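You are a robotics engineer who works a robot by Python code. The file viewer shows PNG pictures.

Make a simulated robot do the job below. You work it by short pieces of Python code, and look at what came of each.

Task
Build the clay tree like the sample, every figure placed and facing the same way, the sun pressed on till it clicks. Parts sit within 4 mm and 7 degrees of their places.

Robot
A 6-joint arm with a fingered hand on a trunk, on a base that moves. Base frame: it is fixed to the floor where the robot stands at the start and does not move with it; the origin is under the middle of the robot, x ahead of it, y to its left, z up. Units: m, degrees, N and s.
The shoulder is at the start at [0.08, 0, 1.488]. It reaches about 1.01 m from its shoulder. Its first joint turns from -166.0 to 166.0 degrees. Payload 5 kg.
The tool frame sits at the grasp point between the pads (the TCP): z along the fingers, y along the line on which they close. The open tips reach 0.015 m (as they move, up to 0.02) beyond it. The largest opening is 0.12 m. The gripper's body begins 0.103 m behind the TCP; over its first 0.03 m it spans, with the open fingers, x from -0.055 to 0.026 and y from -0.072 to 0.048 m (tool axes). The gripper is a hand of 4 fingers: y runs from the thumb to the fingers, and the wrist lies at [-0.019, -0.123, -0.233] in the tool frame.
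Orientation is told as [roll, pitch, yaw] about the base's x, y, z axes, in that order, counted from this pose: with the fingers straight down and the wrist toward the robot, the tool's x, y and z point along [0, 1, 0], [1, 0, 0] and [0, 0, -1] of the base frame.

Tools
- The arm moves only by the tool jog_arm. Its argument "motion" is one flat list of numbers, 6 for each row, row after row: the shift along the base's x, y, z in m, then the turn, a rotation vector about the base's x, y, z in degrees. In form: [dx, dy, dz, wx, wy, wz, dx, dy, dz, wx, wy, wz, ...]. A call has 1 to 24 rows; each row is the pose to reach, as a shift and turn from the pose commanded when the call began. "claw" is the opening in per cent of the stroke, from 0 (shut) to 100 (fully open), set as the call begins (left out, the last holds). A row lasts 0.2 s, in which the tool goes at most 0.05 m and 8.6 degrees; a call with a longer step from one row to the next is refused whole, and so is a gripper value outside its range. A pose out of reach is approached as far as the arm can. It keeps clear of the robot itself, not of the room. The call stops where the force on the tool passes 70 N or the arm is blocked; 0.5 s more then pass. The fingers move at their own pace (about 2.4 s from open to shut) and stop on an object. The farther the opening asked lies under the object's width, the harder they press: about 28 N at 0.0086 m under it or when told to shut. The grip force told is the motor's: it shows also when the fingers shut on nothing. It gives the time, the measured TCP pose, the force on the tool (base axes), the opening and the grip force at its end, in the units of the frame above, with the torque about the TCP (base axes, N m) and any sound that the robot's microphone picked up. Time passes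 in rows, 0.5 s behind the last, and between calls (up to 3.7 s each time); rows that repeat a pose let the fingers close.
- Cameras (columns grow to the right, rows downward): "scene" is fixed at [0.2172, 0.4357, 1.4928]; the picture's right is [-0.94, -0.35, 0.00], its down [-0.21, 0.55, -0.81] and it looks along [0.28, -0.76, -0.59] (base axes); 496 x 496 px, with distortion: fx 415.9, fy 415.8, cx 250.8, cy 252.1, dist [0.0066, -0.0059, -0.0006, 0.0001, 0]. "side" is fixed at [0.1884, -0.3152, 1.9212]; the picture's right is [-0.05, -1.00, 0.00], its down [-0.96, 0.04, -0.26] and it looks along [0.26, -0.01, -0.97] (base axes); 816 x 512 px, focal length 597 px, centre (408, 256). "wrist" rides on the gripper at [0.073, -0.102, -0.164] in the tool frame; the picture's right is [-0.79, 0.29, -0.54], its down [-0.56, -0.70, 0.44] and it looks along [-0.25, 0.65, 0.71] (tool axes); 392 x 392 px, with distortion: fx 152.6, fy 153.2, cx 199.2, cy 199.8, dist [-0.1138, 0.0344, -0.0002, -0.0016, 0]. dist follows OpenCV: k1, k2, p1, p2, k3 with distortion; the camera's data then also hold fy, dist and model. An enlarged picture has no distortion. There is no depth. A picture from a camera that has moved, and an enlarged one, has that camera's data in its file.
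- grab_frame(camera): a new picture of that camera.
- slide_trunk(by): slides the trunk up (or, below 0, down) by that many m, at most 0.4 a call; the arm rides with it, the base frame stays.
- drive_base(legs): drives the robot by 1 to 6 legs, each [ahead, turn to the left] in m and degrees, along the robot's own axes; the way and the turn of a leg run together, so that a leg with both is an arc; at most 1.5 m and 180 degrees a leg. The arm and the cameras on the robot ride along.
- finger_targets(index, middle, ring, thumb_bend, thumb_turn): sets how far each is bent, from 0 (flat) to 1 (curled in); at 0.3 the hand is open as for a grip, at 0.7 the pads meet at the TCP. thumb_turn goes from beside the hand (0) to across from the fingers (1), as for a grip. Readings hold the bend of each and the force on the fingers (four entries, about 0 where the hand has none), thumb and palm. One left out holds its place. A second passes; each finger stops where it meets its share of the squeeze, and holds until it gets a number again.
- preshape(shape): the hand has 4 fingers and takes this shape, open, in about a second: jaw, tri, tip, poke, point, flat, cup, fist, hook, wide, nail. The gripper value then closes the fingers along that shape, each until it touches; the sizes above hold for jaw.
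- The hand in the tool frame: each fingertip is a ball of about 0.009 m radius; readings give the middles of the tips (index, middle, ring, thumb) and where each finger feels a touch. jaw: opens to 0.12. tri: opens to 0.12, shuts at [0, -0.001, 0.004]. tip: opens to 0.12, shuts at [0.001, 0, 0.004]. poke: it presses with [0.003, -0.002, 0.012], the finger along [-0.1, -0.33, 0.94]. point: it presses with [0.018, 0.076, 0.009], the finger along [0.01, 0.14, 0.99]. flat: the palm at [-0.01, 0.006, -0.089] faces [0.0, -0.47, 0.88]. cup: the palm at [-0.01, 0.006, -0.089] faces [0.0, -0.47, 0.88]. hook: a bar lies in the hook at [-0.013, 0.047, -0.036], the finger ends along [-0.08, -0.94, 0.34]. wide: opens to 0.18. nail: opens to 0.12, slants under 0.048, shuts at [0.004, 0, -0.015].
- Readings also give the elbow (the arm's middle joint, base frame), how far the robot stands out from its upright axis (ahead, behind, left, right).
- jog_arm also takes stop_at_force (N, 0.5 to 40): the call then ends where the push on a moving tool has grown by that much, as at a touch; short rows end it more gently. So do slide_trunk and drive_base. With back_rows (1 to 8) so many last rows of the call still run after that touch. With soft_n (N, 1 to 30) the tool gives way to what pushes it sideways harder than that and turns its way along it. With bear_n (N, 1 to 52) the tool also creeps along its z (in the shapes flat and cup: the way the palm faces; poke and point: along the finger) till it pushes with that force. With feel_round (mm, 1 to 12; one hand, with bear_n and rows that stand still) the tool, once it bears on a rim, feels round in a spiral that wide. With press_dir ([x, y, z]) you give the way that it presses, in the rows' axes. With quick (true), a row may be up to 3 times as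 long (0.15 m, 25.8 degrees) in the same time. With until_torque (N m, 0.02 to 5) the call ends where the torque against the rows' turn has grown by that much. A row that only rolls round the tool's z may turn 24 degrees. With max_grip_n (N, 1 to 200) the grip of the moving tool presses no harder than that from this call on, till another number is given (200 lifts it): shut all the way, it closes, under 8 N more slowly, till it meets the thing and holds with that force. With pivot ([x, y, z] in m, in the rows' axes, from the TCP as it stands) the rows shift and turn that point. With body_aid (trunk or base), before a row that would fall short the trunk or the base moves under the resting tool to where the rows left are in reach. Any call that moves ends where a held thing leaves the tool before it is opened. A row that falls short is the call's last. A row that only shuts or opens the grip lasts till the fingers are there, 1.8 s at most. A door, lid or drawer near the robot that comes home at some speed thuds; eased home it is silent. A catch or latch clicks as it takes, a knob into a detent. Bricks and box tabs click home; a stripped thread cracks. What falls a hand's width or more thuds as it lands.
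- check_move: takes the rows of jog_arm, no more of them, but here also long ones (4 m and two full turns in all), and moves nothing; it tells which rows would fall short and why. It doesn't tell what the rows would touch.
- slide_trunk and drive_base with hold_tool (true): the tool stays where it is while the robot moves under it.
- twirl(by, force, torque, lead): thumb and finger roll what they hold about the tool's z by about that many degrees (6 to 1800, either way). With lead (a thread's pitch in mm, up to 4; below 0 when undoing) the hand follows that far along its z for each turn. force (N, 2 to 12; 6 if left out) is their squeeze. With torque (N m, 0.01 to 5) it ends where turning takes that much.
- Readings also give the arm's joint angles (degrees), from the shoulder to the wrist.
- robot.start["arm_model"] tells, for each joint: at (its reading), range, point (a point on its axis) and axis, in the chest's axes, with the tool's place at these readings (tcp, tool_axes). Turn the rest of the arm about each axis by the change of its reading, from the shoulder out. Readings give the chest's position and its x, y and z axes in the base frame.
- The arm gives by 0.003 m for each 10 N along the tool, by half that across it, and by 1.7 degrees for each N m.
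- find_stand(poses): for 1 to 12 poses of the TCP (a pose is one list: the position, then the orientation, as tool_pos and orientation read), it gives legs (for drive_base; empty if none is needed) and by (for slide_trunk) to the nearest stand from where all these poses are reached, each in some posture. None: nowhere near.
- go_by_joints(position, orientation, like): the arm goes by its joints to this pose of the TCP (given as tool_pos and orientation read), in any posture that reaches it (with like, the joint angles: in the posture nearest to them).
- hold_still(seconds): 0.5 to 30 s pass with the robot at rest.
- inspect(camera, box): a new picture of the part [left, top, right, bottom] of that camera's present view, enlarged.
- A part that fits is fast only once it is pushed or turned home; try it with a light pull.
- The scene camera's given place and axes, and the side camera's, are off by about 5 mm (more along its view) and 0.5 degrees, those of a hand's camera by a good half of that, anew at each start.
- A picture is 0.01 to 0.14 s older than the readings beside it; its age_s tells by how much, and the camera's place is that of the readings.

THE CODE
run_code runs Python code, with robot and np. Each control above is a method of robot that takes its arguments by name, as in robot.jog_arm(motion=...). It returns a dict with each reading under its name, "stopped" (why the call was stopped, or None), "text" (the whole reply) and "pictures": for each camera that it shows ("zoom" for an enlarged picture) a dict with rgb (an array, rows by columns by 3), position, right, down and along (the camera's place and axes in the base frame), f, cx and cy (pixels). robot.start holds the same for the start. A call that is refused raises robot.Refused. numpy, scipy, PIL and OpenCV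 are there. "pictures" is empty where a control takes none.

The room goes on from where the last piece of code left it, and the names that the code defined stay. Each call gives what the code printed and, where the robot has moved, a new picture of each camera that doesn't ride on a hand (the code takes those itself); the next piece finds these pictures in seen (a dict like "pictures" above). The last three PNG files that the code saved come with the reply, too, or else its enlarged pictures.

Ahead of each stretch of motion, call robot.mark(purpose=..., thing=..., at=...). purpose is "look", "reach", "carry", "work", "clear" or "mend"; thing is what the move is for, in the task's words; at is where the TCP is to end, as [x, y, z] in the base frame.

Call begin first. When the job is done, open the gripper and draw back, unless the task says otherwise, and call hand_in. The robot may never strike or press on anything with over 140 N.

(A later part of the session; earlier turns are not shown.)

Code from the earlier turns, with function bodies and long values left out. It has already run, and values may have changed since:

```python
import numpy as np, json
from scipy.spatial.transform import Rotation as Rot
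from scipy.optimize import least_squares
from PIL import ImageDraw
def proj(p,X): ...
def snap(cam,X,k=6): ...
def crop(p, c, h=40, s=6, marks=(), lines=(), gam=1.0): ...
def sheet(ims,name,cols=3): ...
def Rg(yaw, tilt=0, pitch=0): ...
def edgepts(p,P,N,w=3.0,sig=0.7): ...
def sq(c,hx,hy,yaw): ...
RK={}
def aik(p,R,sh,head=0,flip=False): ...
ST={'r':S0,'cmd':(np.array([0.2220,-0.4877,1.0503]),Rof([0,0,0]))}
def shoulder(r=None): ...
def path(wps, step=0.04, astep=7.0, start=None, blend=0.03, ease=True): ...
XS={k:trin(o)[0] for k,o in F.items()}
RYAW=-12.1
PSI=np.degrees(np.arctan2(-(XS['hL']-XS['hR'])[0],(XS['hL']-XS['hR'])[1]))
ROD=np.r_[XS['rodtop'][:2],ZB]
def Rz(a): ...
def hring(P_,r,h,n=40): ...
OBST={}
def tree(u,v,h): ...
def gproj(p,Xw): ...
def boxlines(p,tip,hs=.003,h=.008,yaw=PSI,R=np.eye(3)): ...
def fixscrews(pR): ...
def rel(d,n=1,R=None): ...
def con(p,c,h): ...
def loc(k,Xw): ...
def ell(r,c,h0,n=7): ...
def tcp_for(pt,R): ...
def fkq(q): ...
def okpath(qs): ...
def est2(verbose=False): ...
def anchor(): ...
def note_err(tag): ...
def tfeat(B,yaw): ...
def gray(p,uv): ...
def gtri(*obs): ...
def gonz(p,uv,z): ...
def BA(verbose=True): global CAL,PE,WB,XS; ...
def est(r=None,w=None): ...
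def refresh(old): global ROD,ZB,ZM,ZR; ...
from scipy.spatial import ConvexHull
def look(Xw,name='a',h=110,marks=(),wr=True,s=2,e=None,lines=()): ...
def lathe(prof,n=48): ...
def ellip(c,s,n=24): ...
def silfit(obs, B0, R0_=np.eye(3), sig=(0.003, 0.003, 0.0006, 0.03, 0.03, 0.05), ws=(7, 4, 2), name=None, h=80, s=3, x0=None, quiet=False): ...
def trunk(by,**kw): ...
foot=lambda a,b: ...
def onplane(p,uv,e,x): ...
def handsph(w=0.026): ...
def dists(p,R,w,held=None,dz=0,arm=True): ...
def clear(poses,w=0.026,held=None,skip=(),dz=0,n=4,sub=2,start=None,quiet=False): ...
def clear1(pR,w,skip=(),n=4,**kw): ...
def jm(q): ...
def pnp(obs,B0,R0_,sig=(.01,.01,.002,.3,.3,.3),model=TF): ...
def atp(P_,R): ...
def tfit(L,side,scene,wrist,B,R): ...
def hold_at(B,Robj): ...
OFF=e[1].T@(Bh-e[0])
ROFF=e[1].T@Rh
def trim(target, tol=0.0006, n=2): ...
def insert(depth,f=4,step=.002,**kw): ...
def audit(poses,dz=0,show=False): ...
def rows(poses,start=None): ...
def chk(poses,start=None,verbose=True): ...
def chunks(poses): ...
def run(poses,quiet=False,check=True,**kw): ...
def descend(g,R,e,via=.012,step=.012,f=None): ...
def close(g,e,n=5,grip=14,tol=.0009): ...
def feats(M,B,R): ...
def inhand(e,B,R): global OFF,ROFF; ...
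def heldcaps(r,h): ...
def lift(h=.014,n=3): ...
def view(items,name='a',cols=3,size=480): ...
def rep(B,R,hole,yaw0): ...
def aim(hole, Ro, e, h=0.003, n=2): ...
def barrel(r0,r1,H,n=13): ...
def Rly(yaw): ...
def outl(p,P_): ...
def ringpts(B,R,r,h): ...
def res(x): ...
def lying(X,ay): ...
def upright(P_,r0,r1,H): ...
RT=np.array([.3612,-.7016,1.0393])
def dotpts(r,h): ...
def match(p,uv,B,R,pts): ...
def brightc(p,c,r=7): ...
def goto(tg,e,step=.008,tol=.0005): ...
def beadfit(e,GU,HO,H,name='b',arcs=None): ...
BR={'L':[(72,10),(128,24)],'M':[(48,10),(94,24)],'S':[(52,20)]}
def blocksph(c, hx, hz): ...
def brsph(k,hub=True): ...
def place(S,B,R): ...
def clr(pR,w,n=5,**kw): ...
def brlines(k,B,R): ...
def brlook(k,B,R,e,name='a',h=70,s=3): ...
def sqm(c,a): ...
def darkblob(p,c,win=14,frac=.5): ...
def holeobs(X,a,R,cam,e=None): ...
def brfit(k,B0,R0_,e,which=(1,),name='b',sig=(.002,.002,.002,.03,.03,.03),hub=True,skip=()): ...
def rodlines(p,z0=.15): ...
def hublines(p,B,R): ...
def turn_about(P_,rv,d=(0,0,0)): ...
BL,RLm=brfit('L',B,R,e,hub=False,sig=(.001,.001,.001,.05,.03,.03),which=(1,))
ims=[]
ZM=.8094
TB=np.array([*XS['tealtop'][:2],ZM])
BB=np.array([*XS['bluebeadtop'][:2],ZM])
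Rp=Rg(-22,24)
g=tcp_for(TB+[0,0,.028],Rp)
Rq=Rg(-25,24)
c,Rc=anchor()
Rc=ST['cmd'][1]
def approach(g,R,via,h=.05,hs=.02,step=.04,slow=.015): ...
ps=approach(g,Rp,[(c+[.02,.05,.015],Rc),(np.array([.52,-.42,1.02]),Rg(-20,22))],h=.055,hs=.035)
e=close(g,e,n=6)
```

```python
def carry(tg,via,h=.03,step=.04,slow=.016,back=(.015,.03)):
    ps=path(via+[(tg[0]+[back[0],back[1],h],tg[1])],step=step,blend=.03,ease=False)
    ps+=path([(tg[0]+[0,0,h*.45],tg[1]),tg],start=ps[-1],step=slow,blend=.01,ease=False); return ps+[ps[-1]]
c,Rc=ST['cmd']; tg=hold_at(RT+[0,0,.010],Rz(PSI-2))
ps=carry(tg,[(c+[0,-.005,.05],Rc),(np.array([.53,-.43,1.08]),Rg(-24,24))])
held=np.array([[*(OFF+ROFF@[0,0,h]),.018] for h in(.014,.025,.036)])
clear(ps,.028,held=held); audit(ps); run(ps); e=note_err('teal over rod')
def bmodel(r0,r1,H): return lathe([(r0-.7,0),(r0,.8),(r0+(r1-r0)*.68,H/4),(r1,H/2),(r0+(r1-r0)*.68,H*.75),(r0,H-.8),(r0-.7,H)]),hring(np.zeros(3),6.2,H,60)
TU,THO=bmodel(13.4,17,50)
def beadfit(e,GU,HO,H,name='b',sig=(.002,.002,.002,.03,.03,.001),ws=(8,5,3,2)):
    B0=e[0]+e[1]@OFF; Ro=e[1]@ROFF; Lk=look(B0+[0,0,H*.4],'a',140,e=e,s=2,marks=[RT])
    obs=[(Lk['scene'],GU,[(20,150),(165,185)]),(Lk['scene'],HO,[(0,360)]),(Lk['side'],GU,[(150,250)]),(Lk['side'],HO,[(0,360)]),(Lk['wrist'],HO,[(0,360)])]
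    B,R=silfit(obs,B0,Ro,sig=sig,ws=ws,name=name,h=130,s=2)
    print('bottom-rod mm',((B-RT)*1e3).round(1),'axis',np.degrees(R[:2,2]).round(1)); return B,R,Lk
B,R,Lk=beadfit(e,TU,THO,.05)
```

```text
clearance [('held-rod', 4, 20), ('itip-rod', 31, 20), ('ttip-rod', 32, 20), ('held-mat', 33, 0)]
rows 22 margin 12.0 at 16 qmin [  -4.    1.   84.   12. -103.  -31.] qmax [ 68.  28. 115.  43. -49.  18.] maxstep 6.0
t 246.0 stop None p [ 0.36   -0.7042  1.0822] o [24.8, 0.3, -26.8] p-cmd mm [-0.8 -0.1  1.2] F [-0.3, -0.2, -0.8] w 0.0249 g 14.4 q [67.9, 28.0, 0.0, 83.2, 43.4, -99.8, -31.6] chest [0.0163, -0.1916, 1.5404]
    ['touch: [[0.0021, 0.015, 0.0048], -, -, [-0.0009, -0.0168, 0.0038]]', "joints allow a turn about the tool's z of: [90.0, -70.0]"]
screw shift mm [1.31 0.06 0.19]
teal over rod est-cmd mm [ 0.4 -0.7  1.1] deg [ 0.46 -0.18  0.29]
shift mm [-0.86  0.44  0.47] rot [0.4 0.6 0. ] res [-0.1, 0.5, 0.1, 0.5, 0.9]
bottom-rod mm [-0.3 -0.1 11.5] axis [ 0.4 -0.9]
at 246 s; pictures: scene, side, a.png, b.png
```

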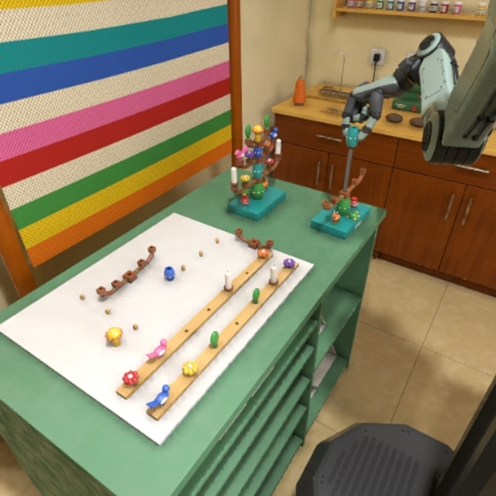

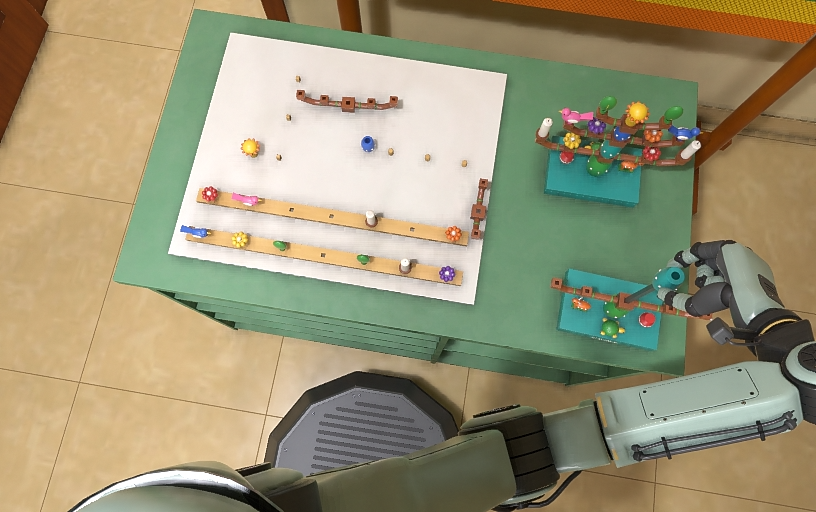

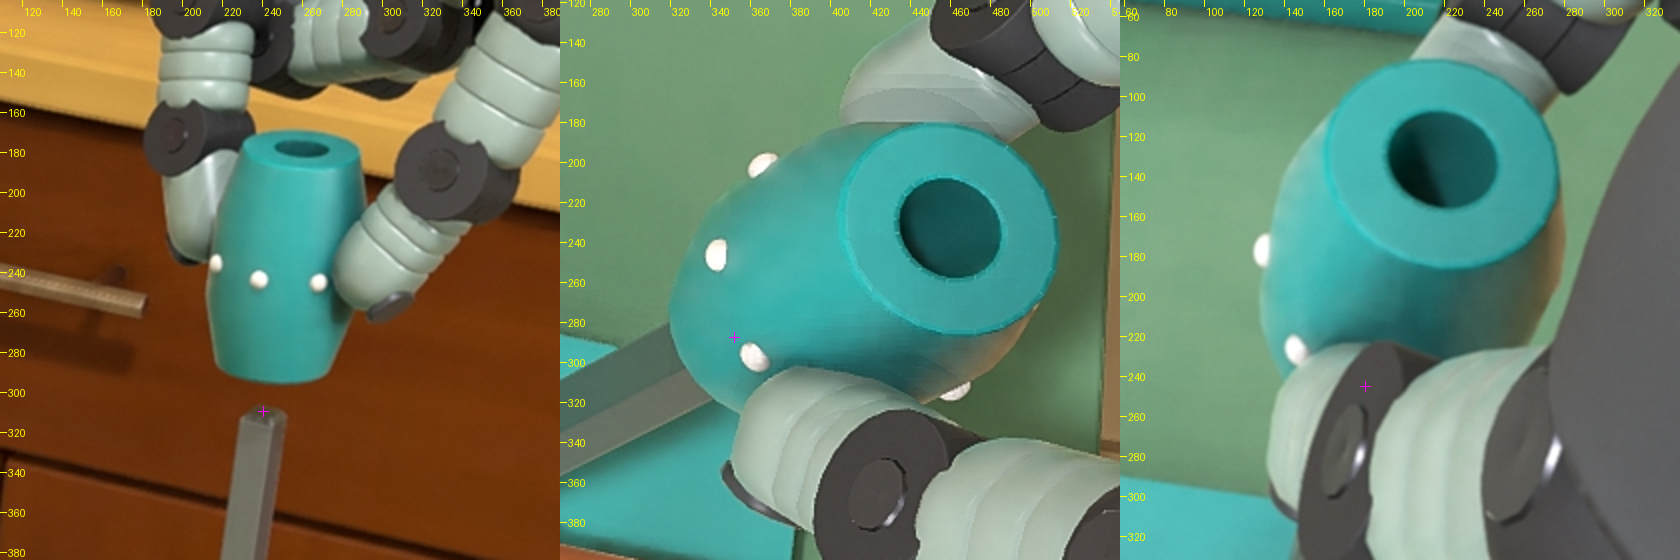

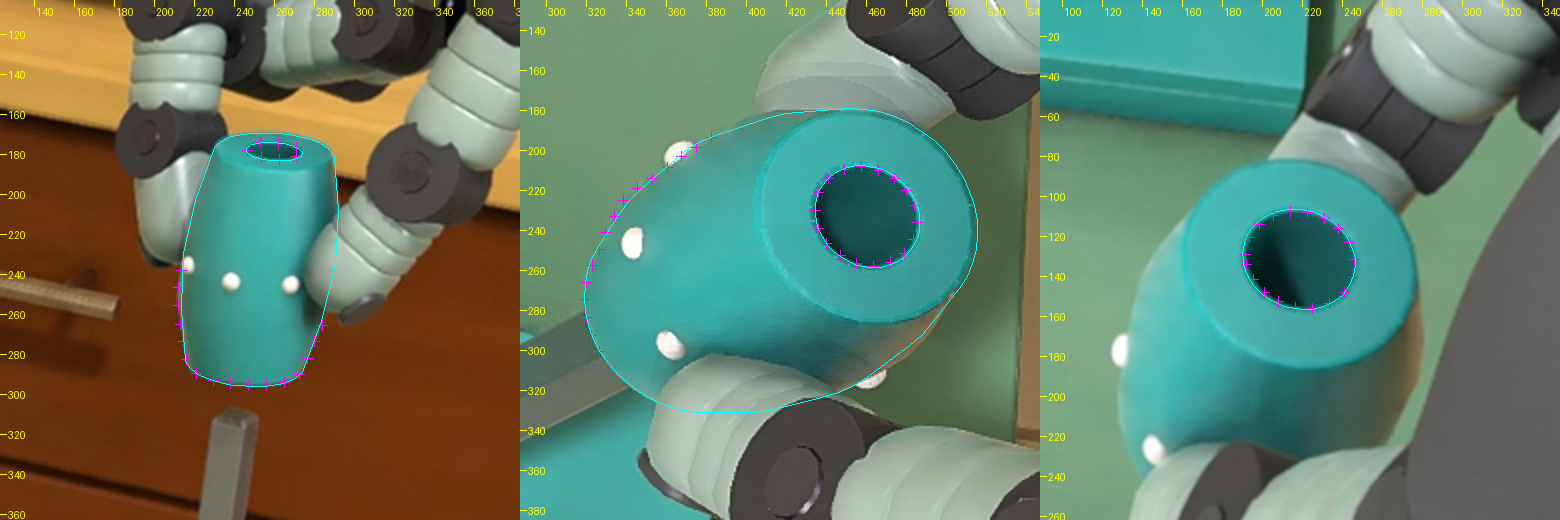

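```python
inhand(e,B,R); dz=B[2]-BL[2]
r=trunk(-(dz+.001),stop_at_force=4); e=est2(); print('bottom h',((e[0]+e[1]@OFF-ROD)*1e3).round(1))
Lk=look(tree(0,0,.1),'a',140,e=e,s=2,lines=[hring(ROD,13,76),hring(ROD,13,126)])
```

```text
t 255.5 stop None p [ 0.3591 -0.7049  0.9373] o [24.7, 0.3, -26.8] p-cmd mm [-1.7 -0.8  2.2] F [-0.3, 1.2, 3.0] w 0.026 g 14.2 q [67.8, 27.9, 0.0, 83.3, 43.3, -99.7, -31.7] chest [0.0162, -0.1902, 1.3957]
    ['touch: [[0.0025, 0.0138, 0.0049], -, -, [0.0004, -0.0179, 0.0024]]']
bottom h [-0.9  0.6 76.2]
at 256 s; pictures: scene, side, a.png
```

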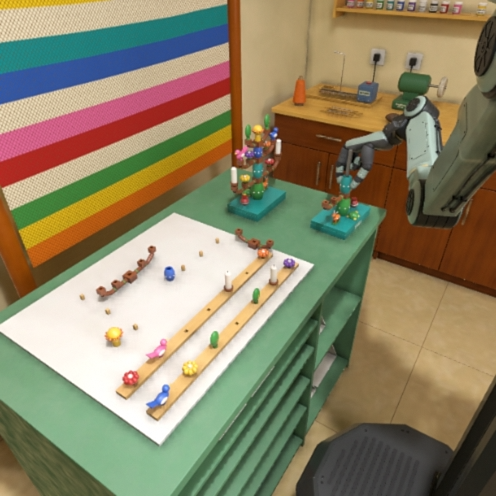

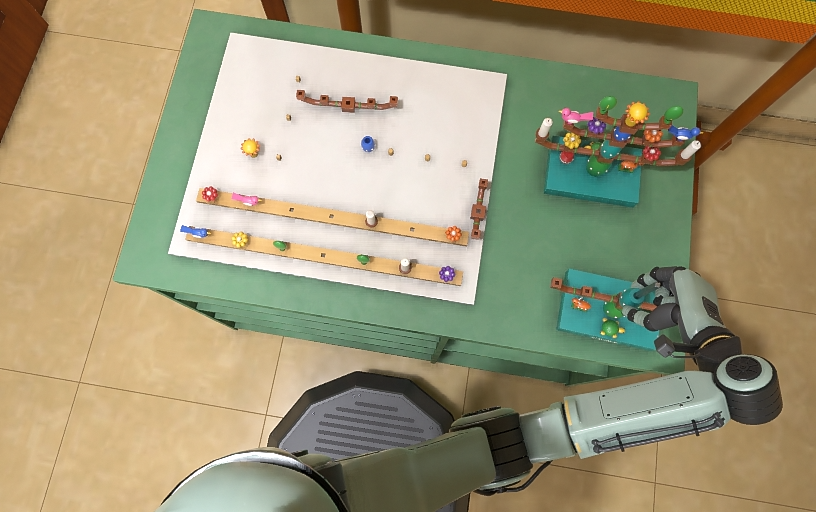

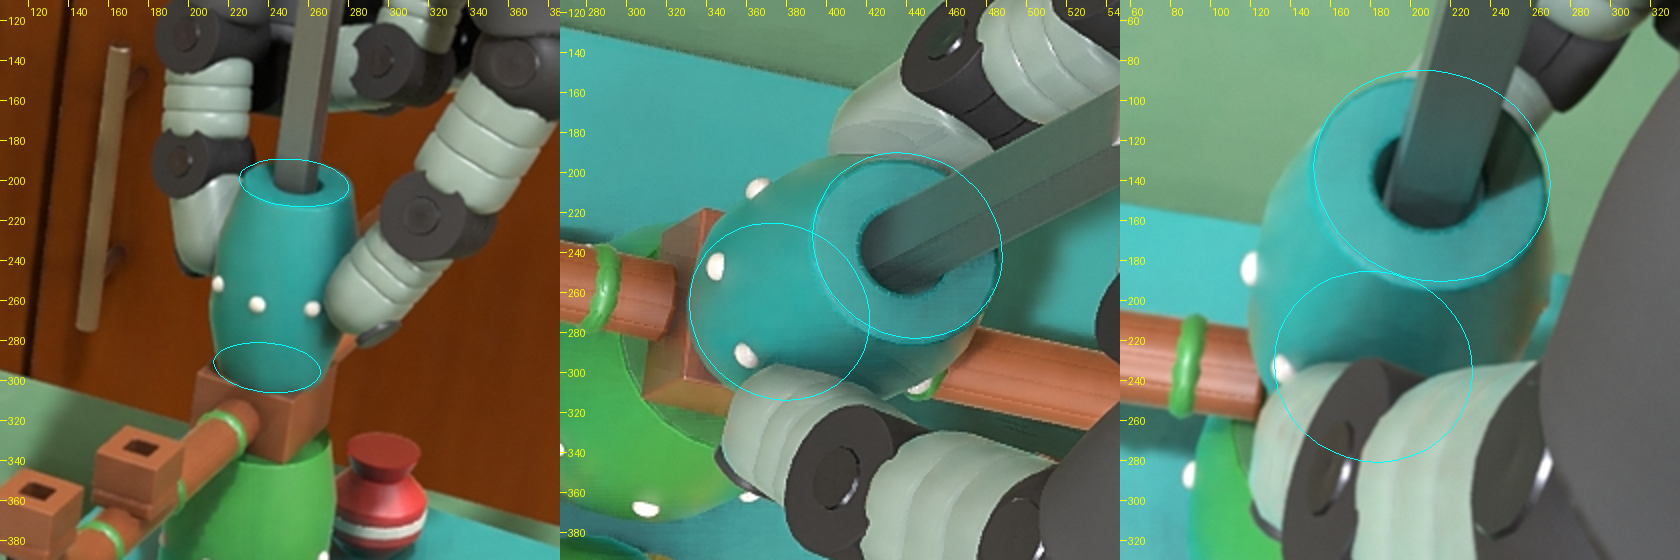

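```python
c,Rc=ST['cmd']
robot.mark(purpose='clear',thing='teal bead',at=list(map(float,c+[0,0,.135])))
run([(c,Rc)],claw=40,check=False); trunk(.135); OBST['tealP']=upright(tree(0,0,.076),.0135,.017,.050)
it=[]
for k in('red','yellow','orange','purple'):
    X=RK[k]+[0,0,.014]
    for cam in('side','scene'): p=snap(cam,X); it.append((p,proj(p,X),65,dict(marks=[proj(p,RK[k]+[0,0,.0203])])))
view(it,'a',4,400)
```

```text
t 257.2 stop None p [ 0.3601 -0.7042  0.9365] o [24.7, 0.3, -26.9] p-cmd mm [-0.7 -0.1  1.4] F [-0.3, 0.2, 0.2] w 0.0472 g 0.1 q [67.8, 27.9, 0.0, 83.3, 43.3, -99.7, -31.7] chest [0.0163, -0.1904, 1.3957]
    ['mean force: [0.05, 0.06, 0.79]', "joints allow a turn about the tool's z of: [90.0, -70.0]"]
t 259.5 stop None p [ 0.3606 -0.7043  1.0692] o [24.7, 0.3, -26.9] p-cmd mm [-0.2 -0.2 -0.9] F [0.2, 0.0, 1.1] w 0.0472 g 0.1 q [67.8, 27.9, 0.0, 83.4, 43.3, -99.8, -31.6] chest [0.0163, -0.1912, 1.5287]
tile 0 x0,y0 344 189 scale 3
tile 1 x0,y0 182 183 scale 3
tile 2 x0,y0 344 191 scale 3
tile 3 x0,y0 183 183 scale 3
tile 4 x0,y0 340 193 scale 3
tile 5 x0,y0 184 185 scale 3
tile 6 x0,y0 344 194 scale 3
tile 7 x0,y0 183 184 scale 3
at 259 s; pictures: scene, side, a.png
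```

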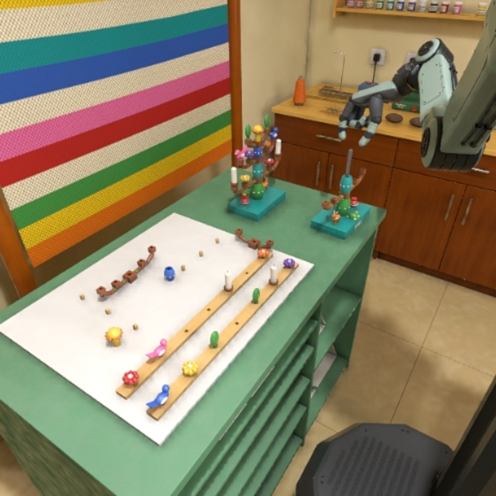

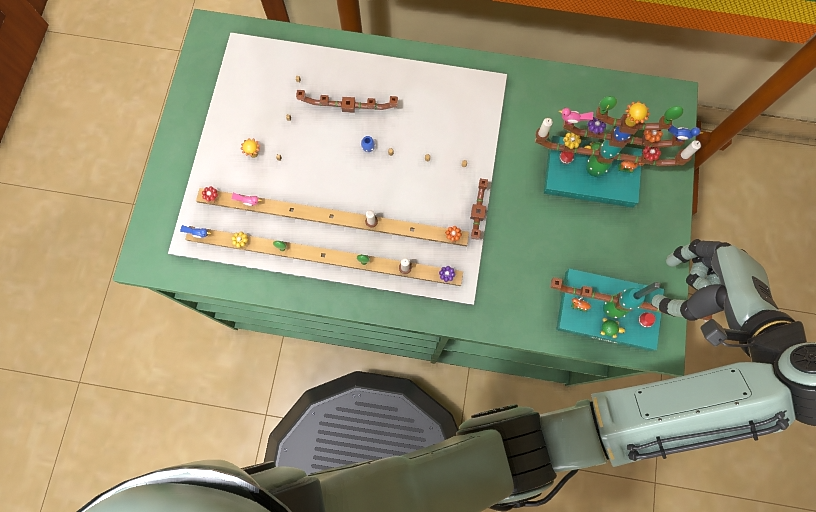

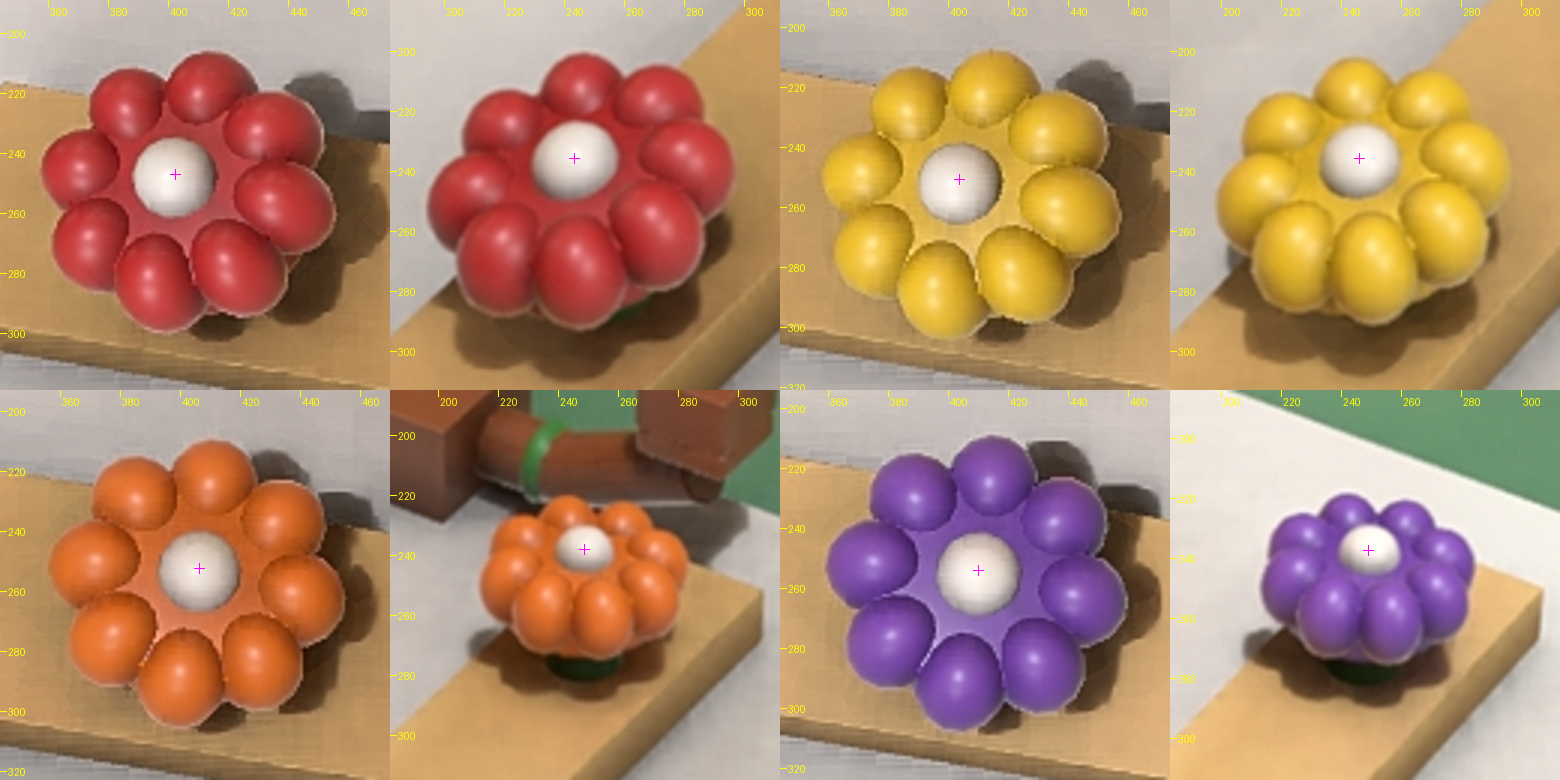

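```python
def contour(U,P_,ds=2.5):
    hv=ConvexHull(U).vertices; a=hv;b=np.roll(hv,-1); ln=np.linalg.norm(U[b]-U[a],axis=1); cs=np.r_[0,np.cumsum(ln)]; t=np.arange(0,cs[-1],ds); i=np.searchsorted(cs,t,side='right')-1; f=((t-cs[i])/ln[i])[:,None]
    d=(U[b[i]]-U[a[i]])/ln[i][:,None]; return P_[a[i]]*(1-f)+P_[b[i]]*f,np.c_[d[:,1],-d[:,0]],U[a[i]]*(1-f)+U[b[i]]*f
def occl(p,UV,S,X,margin=2):
    # True where a sphere of S (n,4) hides or borders the image points
    if S is None or not len(S): return np.zeros(len(UV),bool)
    o,_=gray(p,UV.mean(0)); dist=np.linalg.norm(S[:,:3]-o,axis=1); S=S[(dist<np.linalg.norm(X-o)+.012)&(dist>.06)]
    if not len(S): return np.zeros(len(UV),bool)
    D=np.array([gray(p,u)[1] for u in UV]); D/=np.linalg.norm(D,axis=1)[:,None]; W_=S[:,:3]-o
    return ((np.linalg.norm(np.cross(D[:,None],W_[None]),axis=2)-S[None,:,3])<margin*.0004).any(1)
def handw(e,w=None):
    w=ST['r']['gripper_width'] if w is None else w; H=handsph(w); H.pop('cam'); v=np.concatenate(list(H.values())); return np.c_[e[0]+v[:,:3]@e[1].T,v[:,3]]
def ufit(pics,M,B0,R0_,S=None,sig=(.003,.003,.003,.08,.08,.08),ws=(7,4,2.5),name='b',h=80,s=3,x0=None,quiet=False,hide=None):
    # M: list of (points, always, cams); outline of the union, less what S hides
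    x=np.zeros(6) if x0 is None else np.array(x0,float); sig=np.array(sig)
    def W(x,P_): return B0+x[:3]+P_@(Rot.from_rotvec(x[3:]).as_matrix()@R0_).T
    for ww in ws:
        D=[]
        for cam,p in pics.items():
            Us=[gproj(p,W(x,m[0])) for m in M]; Hs=[ConvexHull(u).equations for u in Us]; QQ=[];NN=[];WW=[]
            for j,m in enumerate(M):
                if len(m)>2 and m[2] is not None and cam not in m[2]: continue
                Q,N,UV=contour(Us[j],m[0]); ok=~occl(p,UV,S,B0)
                if not m[1]:
                    for l,Hh in enumerate(Hs):
                        if l!=j: ok&=(UV@Hh[:,:2].T+Hh[:,2]).max(1)>1.5
                if hide and cam in hide: ok&=~hide[cam](UV)
                ok&=(UV>12).all(1)&(UV[:,0]<p['rgb'].shape[1]-12)&(UV[:,1]<p['rgb'].shape[0]-12)
                QQ.append(Q[ok]);NN.append(N[ok]);WW.append(np.full(ok.sum(),m[3] if len(m)>3 else 1.))
            Q=np.concatenate(QQ);N=np.concatenate(NN)
            if len(Q)<3: continue
            E,st=edgepts(p,gproj(p,W(x,Q)),N,ww*(1.3 if 'pR' in p else 1)); D.append((p,Q,N,E,np.concatenate(WW)))
        def f(x): return np.concatenate([((gproj(p,W(x,Q))-E)*N).sum(1)*(0.5 if 'pR' in p else 1)*0.4*w_ for p,Q,N,E,w_ in D])
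        def g(x): r=f(x); return np.r_[np.sign(r)*np.sqrt(4*0.25**2*np.log1p((r/0.25)**2/2)),x/sig*0.7]
        x=least_squares(g,x,x_scale=[.001]*3+[.02]*3).x
    if not quiet: print('shift mm',(x[:3]*1e3).round(2),'rot',np.degrees(x[3:]).round(1),'res',[(len(Q),round(float(np.median(r:=((gproj(p,W(x,Q))-E)*N).sum(1))),1),round(float(np.median(abs(r))),1)) for p,Q,N,E,_ in D])
    if name:
        ims=[]
        for p,Q,N,E,_ in D:
            im=crop(p,gproj(p,W(x,np.concatenate([m[0] for m in M]).mean(0)[None]))[0],h,s); c=gproj(p,W(x,np.concatenate([m[0] for m in M]).mean(0)[None]))[0]; l,t=int(round(c[0]-h)),int(round(c[1]-h)); d=ImageDraw.Draw(im)
            for u in gproj(p,W(x,Q)): a,b=(u[0]-l)*s,(u[1]-t)*s; d.ellipse([a-1,b-1,a+1,b+1],fill=(0,255,255))
            ims.append(im)
        sheet(ims,name,3)
    return B0+x[:3],Rot.from_rotvec(x[3:]).as_matrix()@R0_
PEG=np.concatenate([sq([0,0,0],.003,.003,0),sq([0,0,-.0075],.003,.003,0),sq([0,0,-.0085],.002,.002,0)])
def flower(rp=11,hp=16,a=4.5,c=6.3,peg=True):
    M=[(ellip([0,0,20.2],[4.3]*3,14),True,None,1.3)]+[(ellip([rp*np.cos(t),rp*np.sin(t),hp],[a,a,c],14),False) for t in np.arange(8)*np.pi/4]
    M+=[(lathe([(6,0),(6,5)],24),False,['scene'] if peg else []),(lathe([(5.5,5),(11.5,10),(11.5,15)],24),False,[])]
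    return M+([(PEG,False,['scene'],1.5)] if peg else [])
for k,i in(('red',0),('purple',6)):
  for par in((11,16,4.5,6.3),(11,15,4.5,6.3),(11,15.5,4.6,7)):
    print(k,par,end=' '); B,R=ufit({'side':it[i][0],'scene':it[i+1][0]},flower(*par,peg=False),RK[k],Rz(RYAW),sig=(.001,.001,.0002,.005,.005,.03),name='a' if k=='red' else 'b')
```

```text
red (11, 16, 4.5, 6.3) shift mm [-0.09  0.19 -0.36] rot [ 0.  -0.1  0.1] res [(151, -0.3, 0.4), (136, -0.1, 0.4)]
red (11, 15, 4.5, 6.3) shift mm [0.05 0.14 0.24] rot [-0.  -0.4 -0.1] res [(153, -0.5, 0.8), (145, -0.5, 0.6)]
red (11, 15.5, 4.6, 7) shift mm [-0.07  0.18 -0.32] rot [ 0. -0.  0.] res [(157, -0.0, 0.3), (147, 0.3, 0.4)]
purple (11, 16, 4.5, 6.3) shift mm [-0.22  0.   -0.42] rot [ 0.  -0.   0.3] res [(163, -0.4, 0.6), (84, 0.2, 0.4)]
purple (11, 15, 4.5, 6.3) shift mm [-0.15 -0.1   0.12] rot [-0.1 -0.1  0.1] res [(165, -0.5, 0.7), (88, -0.2, 0.4)]
purple (11, 15.5, 4.6, 7) shift mm [-0.17 -0.13 -0.36] rot [ 0.  -0.   0.2] res [(165, -0.2, 0.4), (89, 0.5, 0.5)]
at 259 s; pictures: a.png, b.png
```

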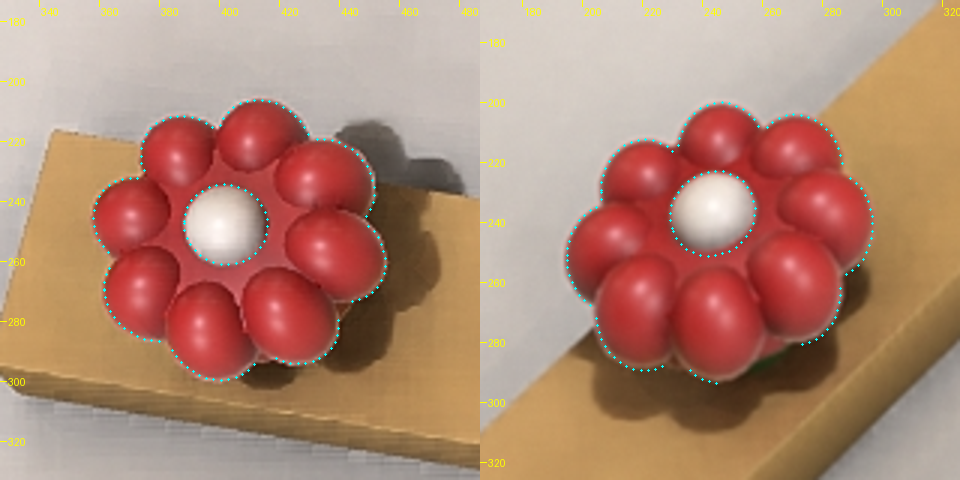

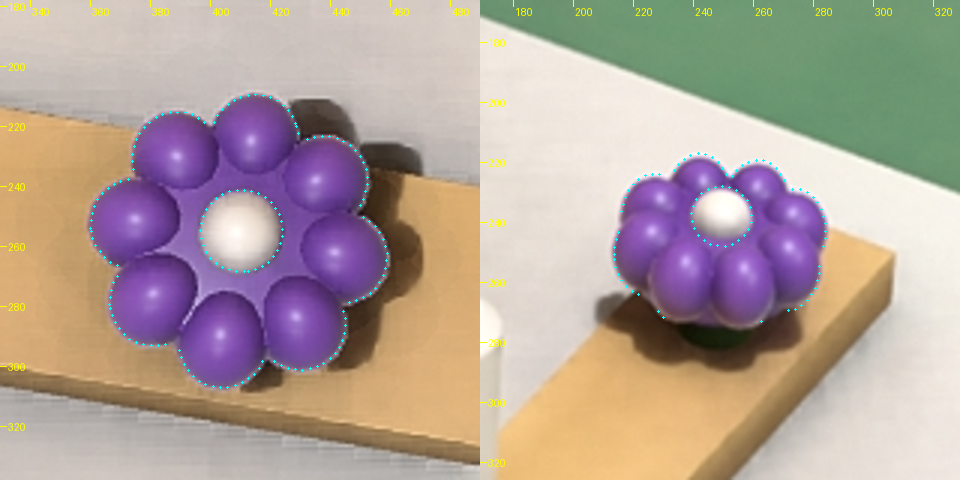

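```python
def flower(peg=True):
    M=[(ellip([0,0,19.6],[4.3]*3,14),True,None,1.3)]+[(ellip([11*np.cos(t),11*np.sin(t),15.5],[4.7,4.7,6.5],14),False) for t in np.arange(8)*np.pi/4]
    M+=[(lathe([(6,0),(6,5)],24),False,[]),(lathe([(5.5,5),(11.5,9),(11.5,15)],24),False,[])]
    return M+([(PEG,False,['scene'],1.5)] if peg else [])
FL=flower()
def flsph(P_): return np.array([[*(P_+[.011*np.cos(t),.011*np.sin(t),.016]),.006] for t in np.arange(8)*np.pi/4]+[[*(P_+[0,0,.014]),.01]])
for k in('red','yellow','orange','purple'): OBST[k]=flsph(RK[k])
def sock(k,B,R,u):
    h=dict(BR[k])[abs(u)]; return B+R@[0,u*1e-3,h*1e-3]
def cf(pR,w,n=3,**kw): return ' '.join('%s %.0f'%a for a in clr(pR,w,n,**kw))
def jmarg(pR,dz=0): sh,hd=shoulder(); return round(jm(aik(pR[0],pR[1],sh+[0,0,dz],hd)))
for k,u,tilts in(('red',72,(-20,-10,0)),('yellow',-72,(0,10,20))):
  for dy in(-45,-22.5,0,22.5):
    for tilt in tilts:
        R=Rg(RYAW+dy,tilt); a=(tcp_for(RK[k]+[0,0,.0155],R),R); R=Rg(PSI+dy,tilt); b=(tcp_for(sock('L',BL,RLm,u)+[0,0,.0155],R),R)
        print(k,dy,tilt,'| pick',jmarg(a),cf(a,.046,2,skip=(k,'rack1','rack2','mat','table')),'| place',jmarg(b),cf(b,.044))
```

```text
red -45 -20 | pick -99 ttip-blue 37 itip-pink 38 | place 19 itip-LP 17 ttip-LP 17 curl-rod 18
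red -45 -10 | pick -99 curl-pink 32 thumb-blue 36 | place 18 curl-rod 10 palm-rod 12 itip-LP 17
red -45 0 | pick 30 curl-pink 23 thumb-blue 32 | place 18 palm-rod -1 curl-rod -1 curl-tealP 15
red -22.5 -20 | pick -99 thumb-blue 23 ttip-blue 24 | place 16 itip-LP 17 ttip-LP 18 curl-rod 29
red -22.5 -10 | pick 33 thumb-blue 20 ttip-blue 22 | place 18 itip-LP 17 ttip-LP 18 curl-rod 19
red -22.5 0 | pick 38 thumb-blue 17 ttip-blue 19 | place 20 palm-rod 2 curl-rod 8 itip-LP 17
red 0 -20 | pick 36 thumb-blue 12 ttip-blue 13 | place 16 itip-LP 19 ttip-LP 19 index-LP 36
red 0 -10 | pick 37 thumb-blue 11 ttip-blue 13 | place 21 itip-LP 19 ttip-LP 19 curl-rod 29
red 0 0 | pick 32 thumb-blue 11 ttip-blue 13 | place 25 palm-rod 10 itip-LP 19 ttip-LP 19
red 22.5 -20 | pick 34 thumb-blue 12 ttip-blue 14 | place 20 itip-LP 17 ttip-LP 18 index-LP 31
red 22.5 -10 | pick 31 thumb-blue 15 ttip-blue 17 | place 26 itip-LP 17 ttip-LP 18 palm-rod 32
red 22.5 0 | pick 29 thumb-blue 18 ttip-blue 19 | place 24 palm-rod 11 itip-LP 17 ttip-LP 18
yellow -45 0 | pick 24 curl-leafB 19 index-pink 32 | place 33 itip-LP 17 ttip-LP 17 thumb-tealP 24
yellow -45 10 | pick 21 curl-leafB 11 index-leafB 35 | place 34 itip-LP 17 ttip-LP 17 index-LP 24
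yellow -45 20 | pick 16 curl-leafB 4 index-leafB 30 | place 36 itip-LP 17 ttip-LP 17 index-LP 21
yellow -22.5 0 | pick 20 index-pink 20 itip-pink 21 | place 37 itip-LP 17 ttip-LP 18 index-LP 36
yellow -22.5 10 | pick 14 curl-leafB 12 index-pink 22 | place 41 itip-LP 17 ttip-LP 18 curl-LP 32
yellow -22.5 20 | pick 10 curl-leafB 2 index-pink 24 | place 41 itip-LP 17 ttip-LP 18 curl-LP 24
yellow 0 0 | pick 15 index-pink 15 itip-pink 17 | place 38 itip-LP 19 ttip-LP 19 index-LP 37
yellow 0 10 | pick 11 index-pink 15 itip-pink 17 | place 35 itip-LP 19 ttip-LP 19 curl-LP 33
yellow 0 20 | pick 8 curl-leafB 11 index-pink 15 | place 17 itip-LP 19 ttip-LP 19 curl-LP 24
yellow 22.5 0 | pick 12 index-pink 22 itip-pink 23 | place 31 itip-LP 17 ttip-LP 18 palm-rod 35
yellow 22.5 10 | pick 11 index-pink 19 itip-pink 21 | place 5 itip-LP 17 ttip-LP 18 index-LP 36
yellow 22.5 20 | pick 11 index-pink 17 itip-pink 19 | place -99 itip-LP 17 ttip-LP 18 curl-LP 28
at 259 s; pictures: none, as the robot has not moved
```

```python
def reach(name,thing,g,R,via,claw,h=.045,hs=.022,w=None,skip=()):
    ps=approach(g,R,via,h=h,hs=hs); w=w or claw*.00117
    m=clear(ps,w,skip=skip); ok=audit(ps+[(g,R)]); assert ok and m>.004
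    robot.mark(purpose='reach',thing=thing,at=list(map(float,g))); run(ps,claw=claw); return note_err('above '+name)
anchor(); c,Rc=ST['cmd']
Rp=Rg(RYAW-22.5,-10); g=tcp_for(RK['red']+[0,0,.0158],Rp)
e=reach('red','red flower',g,Rp,[(c+[.02,.05,.01],Rc),(np.array([.52,-.40,1.02]),Rg(-28,12)),(np.array([.59,-.08,.94]),Rg(-33,-6))],40)
Lk=look(RK['red']+[0,0,.015],'a',110,e=e,lines=[hring(RK['red'],15.5,15.5)])
```

```text
clearance [('itip-red', 15, 24), ('ttip-red', 16, 24), ('ttip-blue', 28, 24), ('thumb-blue', 30, 24)]
rows 26 margin 10.7 at 11 qmin [ -50.   -5.   45.  -39. -101.  -29.] qmax [ 67.  30. 120.  43. -76.  80.] maxstep 10.0
t 265.5 stop None p [0.6175 0.0556 0.8628] o [-9.8, 0.3, -34.6] p-cmd mm [-0.7  1.4  1.4] F [0.1, -0.8, 0.4] w 0.0472 g 0.1 q [-49.9, 28.2, 0.0, 52.8, -38.3, -80.5, 76.4] chest [0.0164, -0.1917, 1.5284]
    ["joints allow a turn about the tool's z of: [20.0, -130.0]"]
screw shift mm [-0.37  0.77  0.15]
above red est-cmd mm [-1.3  1.5  2.2] deg [ 0.35  0.14 -0.02]
at 265 s; pictures: scene, side, a.png
```

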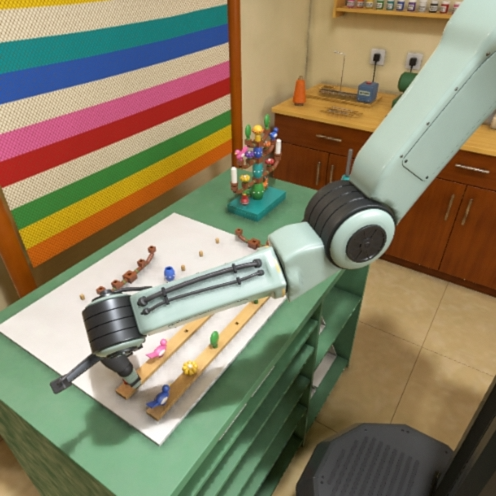

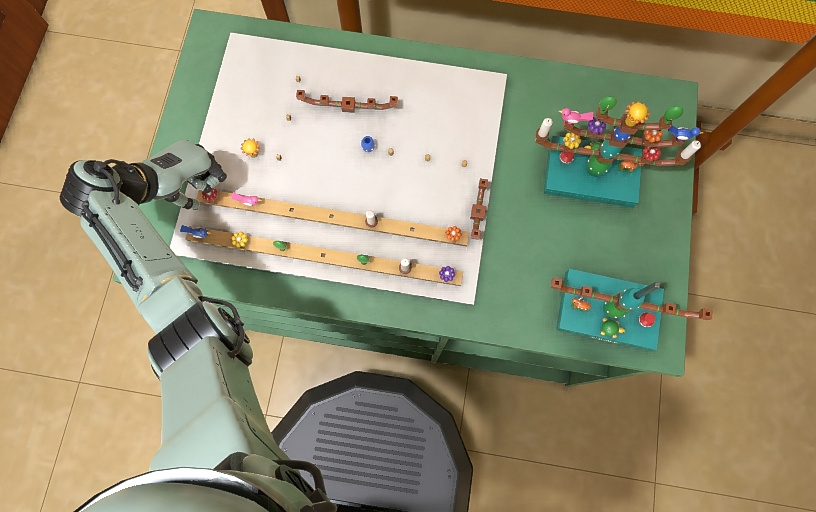

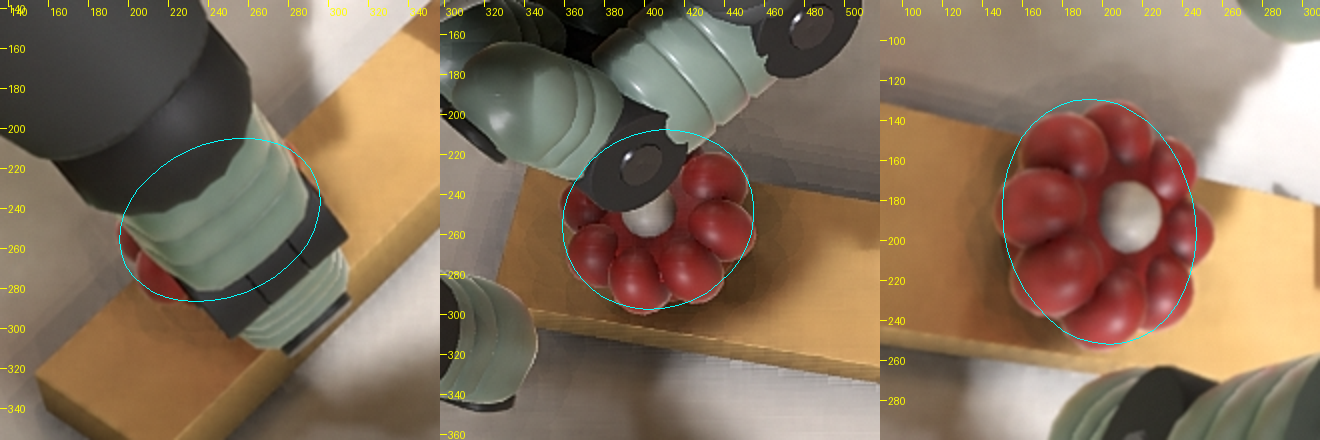

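```python
e=descend(g,Rp,e); e=close(g,e,n=6)
Lk=look(RK['red']+[0,0,.015],'a',90,e=e,s=3)
B,R=ufit(Lk,flower(False),RK['red'],Rz(RYAW),S=handw(e),sig=(.002,.002,.001,.08,.08,.08))
```

```text
screw shift mm [-0.16  0.71  0.22]
at grasp est-cmd mm [-0.6  0.5 -1.5] deg [ 0.28  0.22 -0.04]
t 267.8 stop None p [0.6183 0.0533 0.8398] o [-9.8, 0.3, -34.6] p-cmd mm [-0.4 -0.4 -0.9] F [-0.3, 0.2, 0.7] w 0.0222 g 13.9 q [-49.7, 29.7, 0.0, 45.9, -39.0, -76.2, 79.6] chest [0.0163, -0.1918, 1.5284]
    ['mean force: [-0.16, -0.04, -0.11]', 'touch: [[0.0021, 0.0133, 0.0048], -, -, [-0.0006, -0.0158, 0.0034]]', "joints allow a turn about the tool's z of: [10.0, -130.0]"]
[0.0021, 0.0191, 0.0052] [0.0002, -0.0233, 0.003] [13.2, 0.1, 0.1, 0.0, 13.1, 0.0]
shift mm [-0.65  1.35  0.76] rot [2.9 0.4 1.2] res [(55, 0.3, 0.4), (102, 0.0, 0.7)]
at 268 s; pictures: scene, side, a.png, b.png
```

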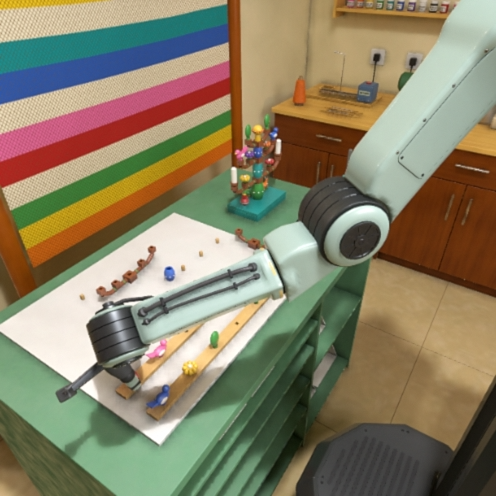

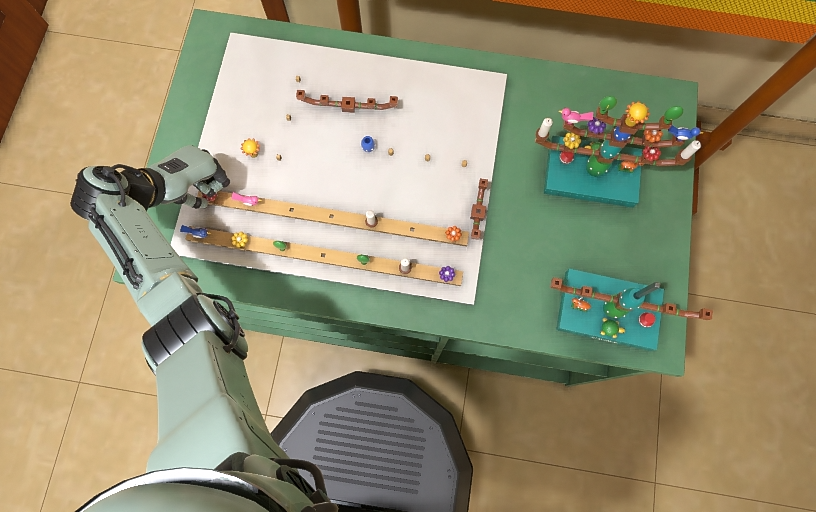

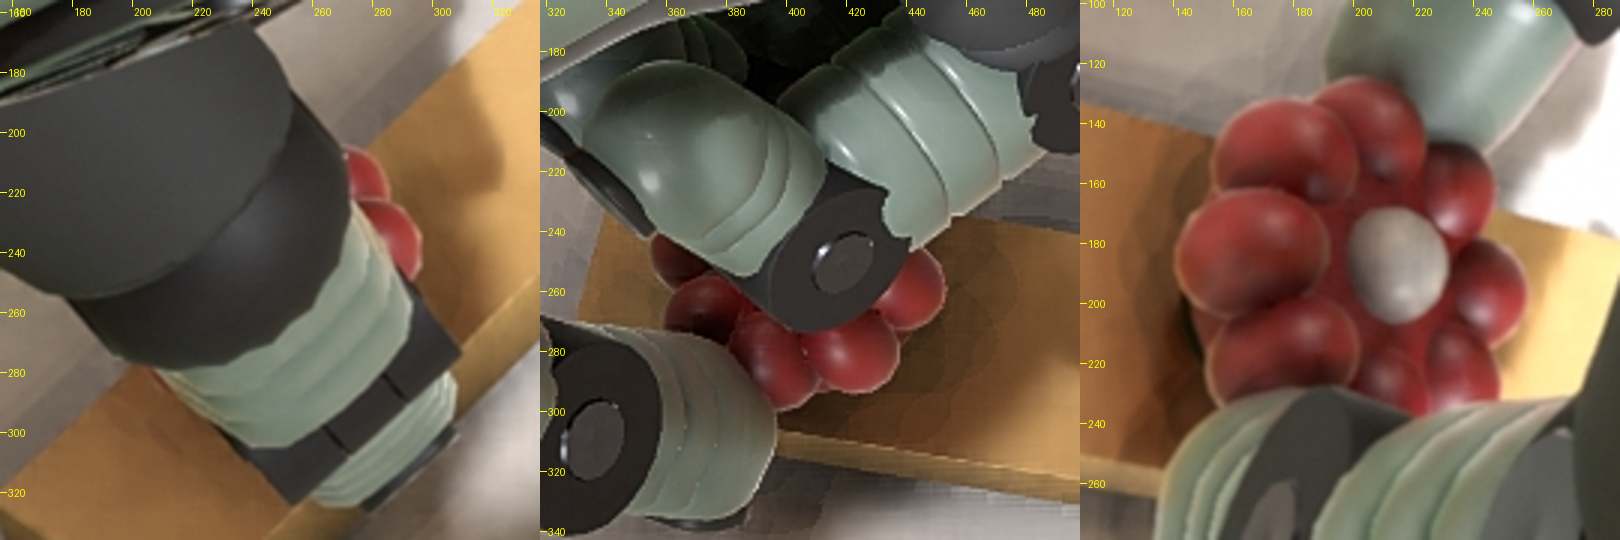

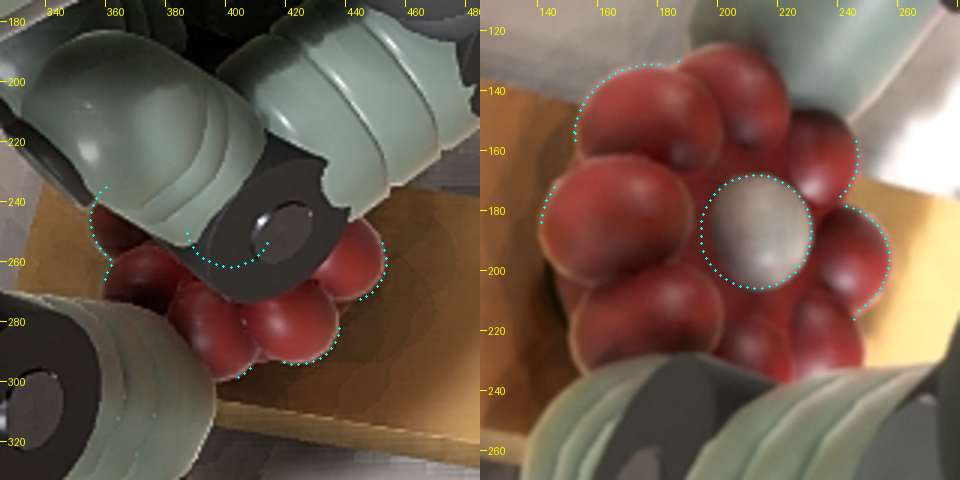

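```python
inhand(e,B,R); del OBST['red']
BL,RLm=brfit('L',BL,RLm,e,hub=False,which=(1,-1),sig=(.001,.001,.001,.05,.01,.03),name='c')
hole=sock('L',BL,RLm,72)
robot.mark(purpose='carry',thing='red flower',at=list(map(float,hole+[0,0,.02])))
lift(.014,3); c,Rc=ST['cmd']
tg=hold_at(hole+[0,0,.0085+.008],RLm)
ps=carry(tg,[(c+[0,-.01,.06],Rc),(np.array([.56,-.22,.98]),Rg(-32,0)),(np.array([.47,-.50,1.0]),Rg(-34,-8))],h=.04,back=(.02,.03))
clear(ps,.026,held=heldcaps(.016,.024)); audit(ps); run(ps); e=note_err('red over socket')
B0=e[0]+e[1]@OFF; Ro=e[1]@ROFF
Lk=look(B0+[0,0,.005],'a',90,e=e,s=3,marks=[hole])
B,R=ufit(Lk,FL,B0,Ro,S=handw(e),sig=(.002,.002,.002,.06,.06,.06)); rep(B,R,hole,PSI+.6)
```

```text
res [ 0.2 -0.1 -5.2  1.6 -0.1 -0.1 -3.9  2.6  0.2  0.2  1.2 -0.6 -0.1  0.1  3.2 -5.1]
hub bottom - rod mm [   0.01    0.06 -150.54] rot (about v,u,z) [ 0.13 -0.16  0.75]
grip 14.4 0.0212 [14.1, 0.0, 0.1, 0.1, 14.0, 0.0]
clearance [('held-LP', 8, 22), ('curl-rod', 19, 22), ('held-rack1', 25, 0), ('ttip-LP', 26, 22)]
rows 24 margin 10.8 at 11 qmin [-49.  -5.  61. -38. -89. -24.] qmax [ 47.  26. 120.   4. -66.  72.] maxstep 10.0
t 273.9 stop None p [ 0.3806 -0.632   0.9522] o [-11.8, -1.6, -38.1] p-cmd mm [ 0.7  1.1 -1. ] F [-0.1, 0.3, -0.4] w 0.0213 g 14.0 q [47.0, 0.9, 0.0, 105.5, 3.9, -66.5, -24.1] chest [0.0163, -0.1916, 1.5284]
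    ['touch: [[0.001, 0.0127, 0.0046], -, -, [0.0005, -0.0156, 0.0044]]', "joints allow a turn about the tool's z of: [130.0, -110.0]"]
screw shift mm [ 0.24 -0.16  0.11]
red over socket est-cmd mm [ 1.1 -0.2 -0.3] deg [ 0.13  0.11 -0.06]
shift mm [-0.37  0.46  0.23] rot [-1.1  0.6 -1.2] res [(53, 0.0, 0.4), (108, -0.3, 0.5)]
tip-hole mm [0.6 0.2 7.9] rot err [-0.9  0.5 -1.1]
at 274 s; pictures: scene, side, c.png, a.png, b.png
```

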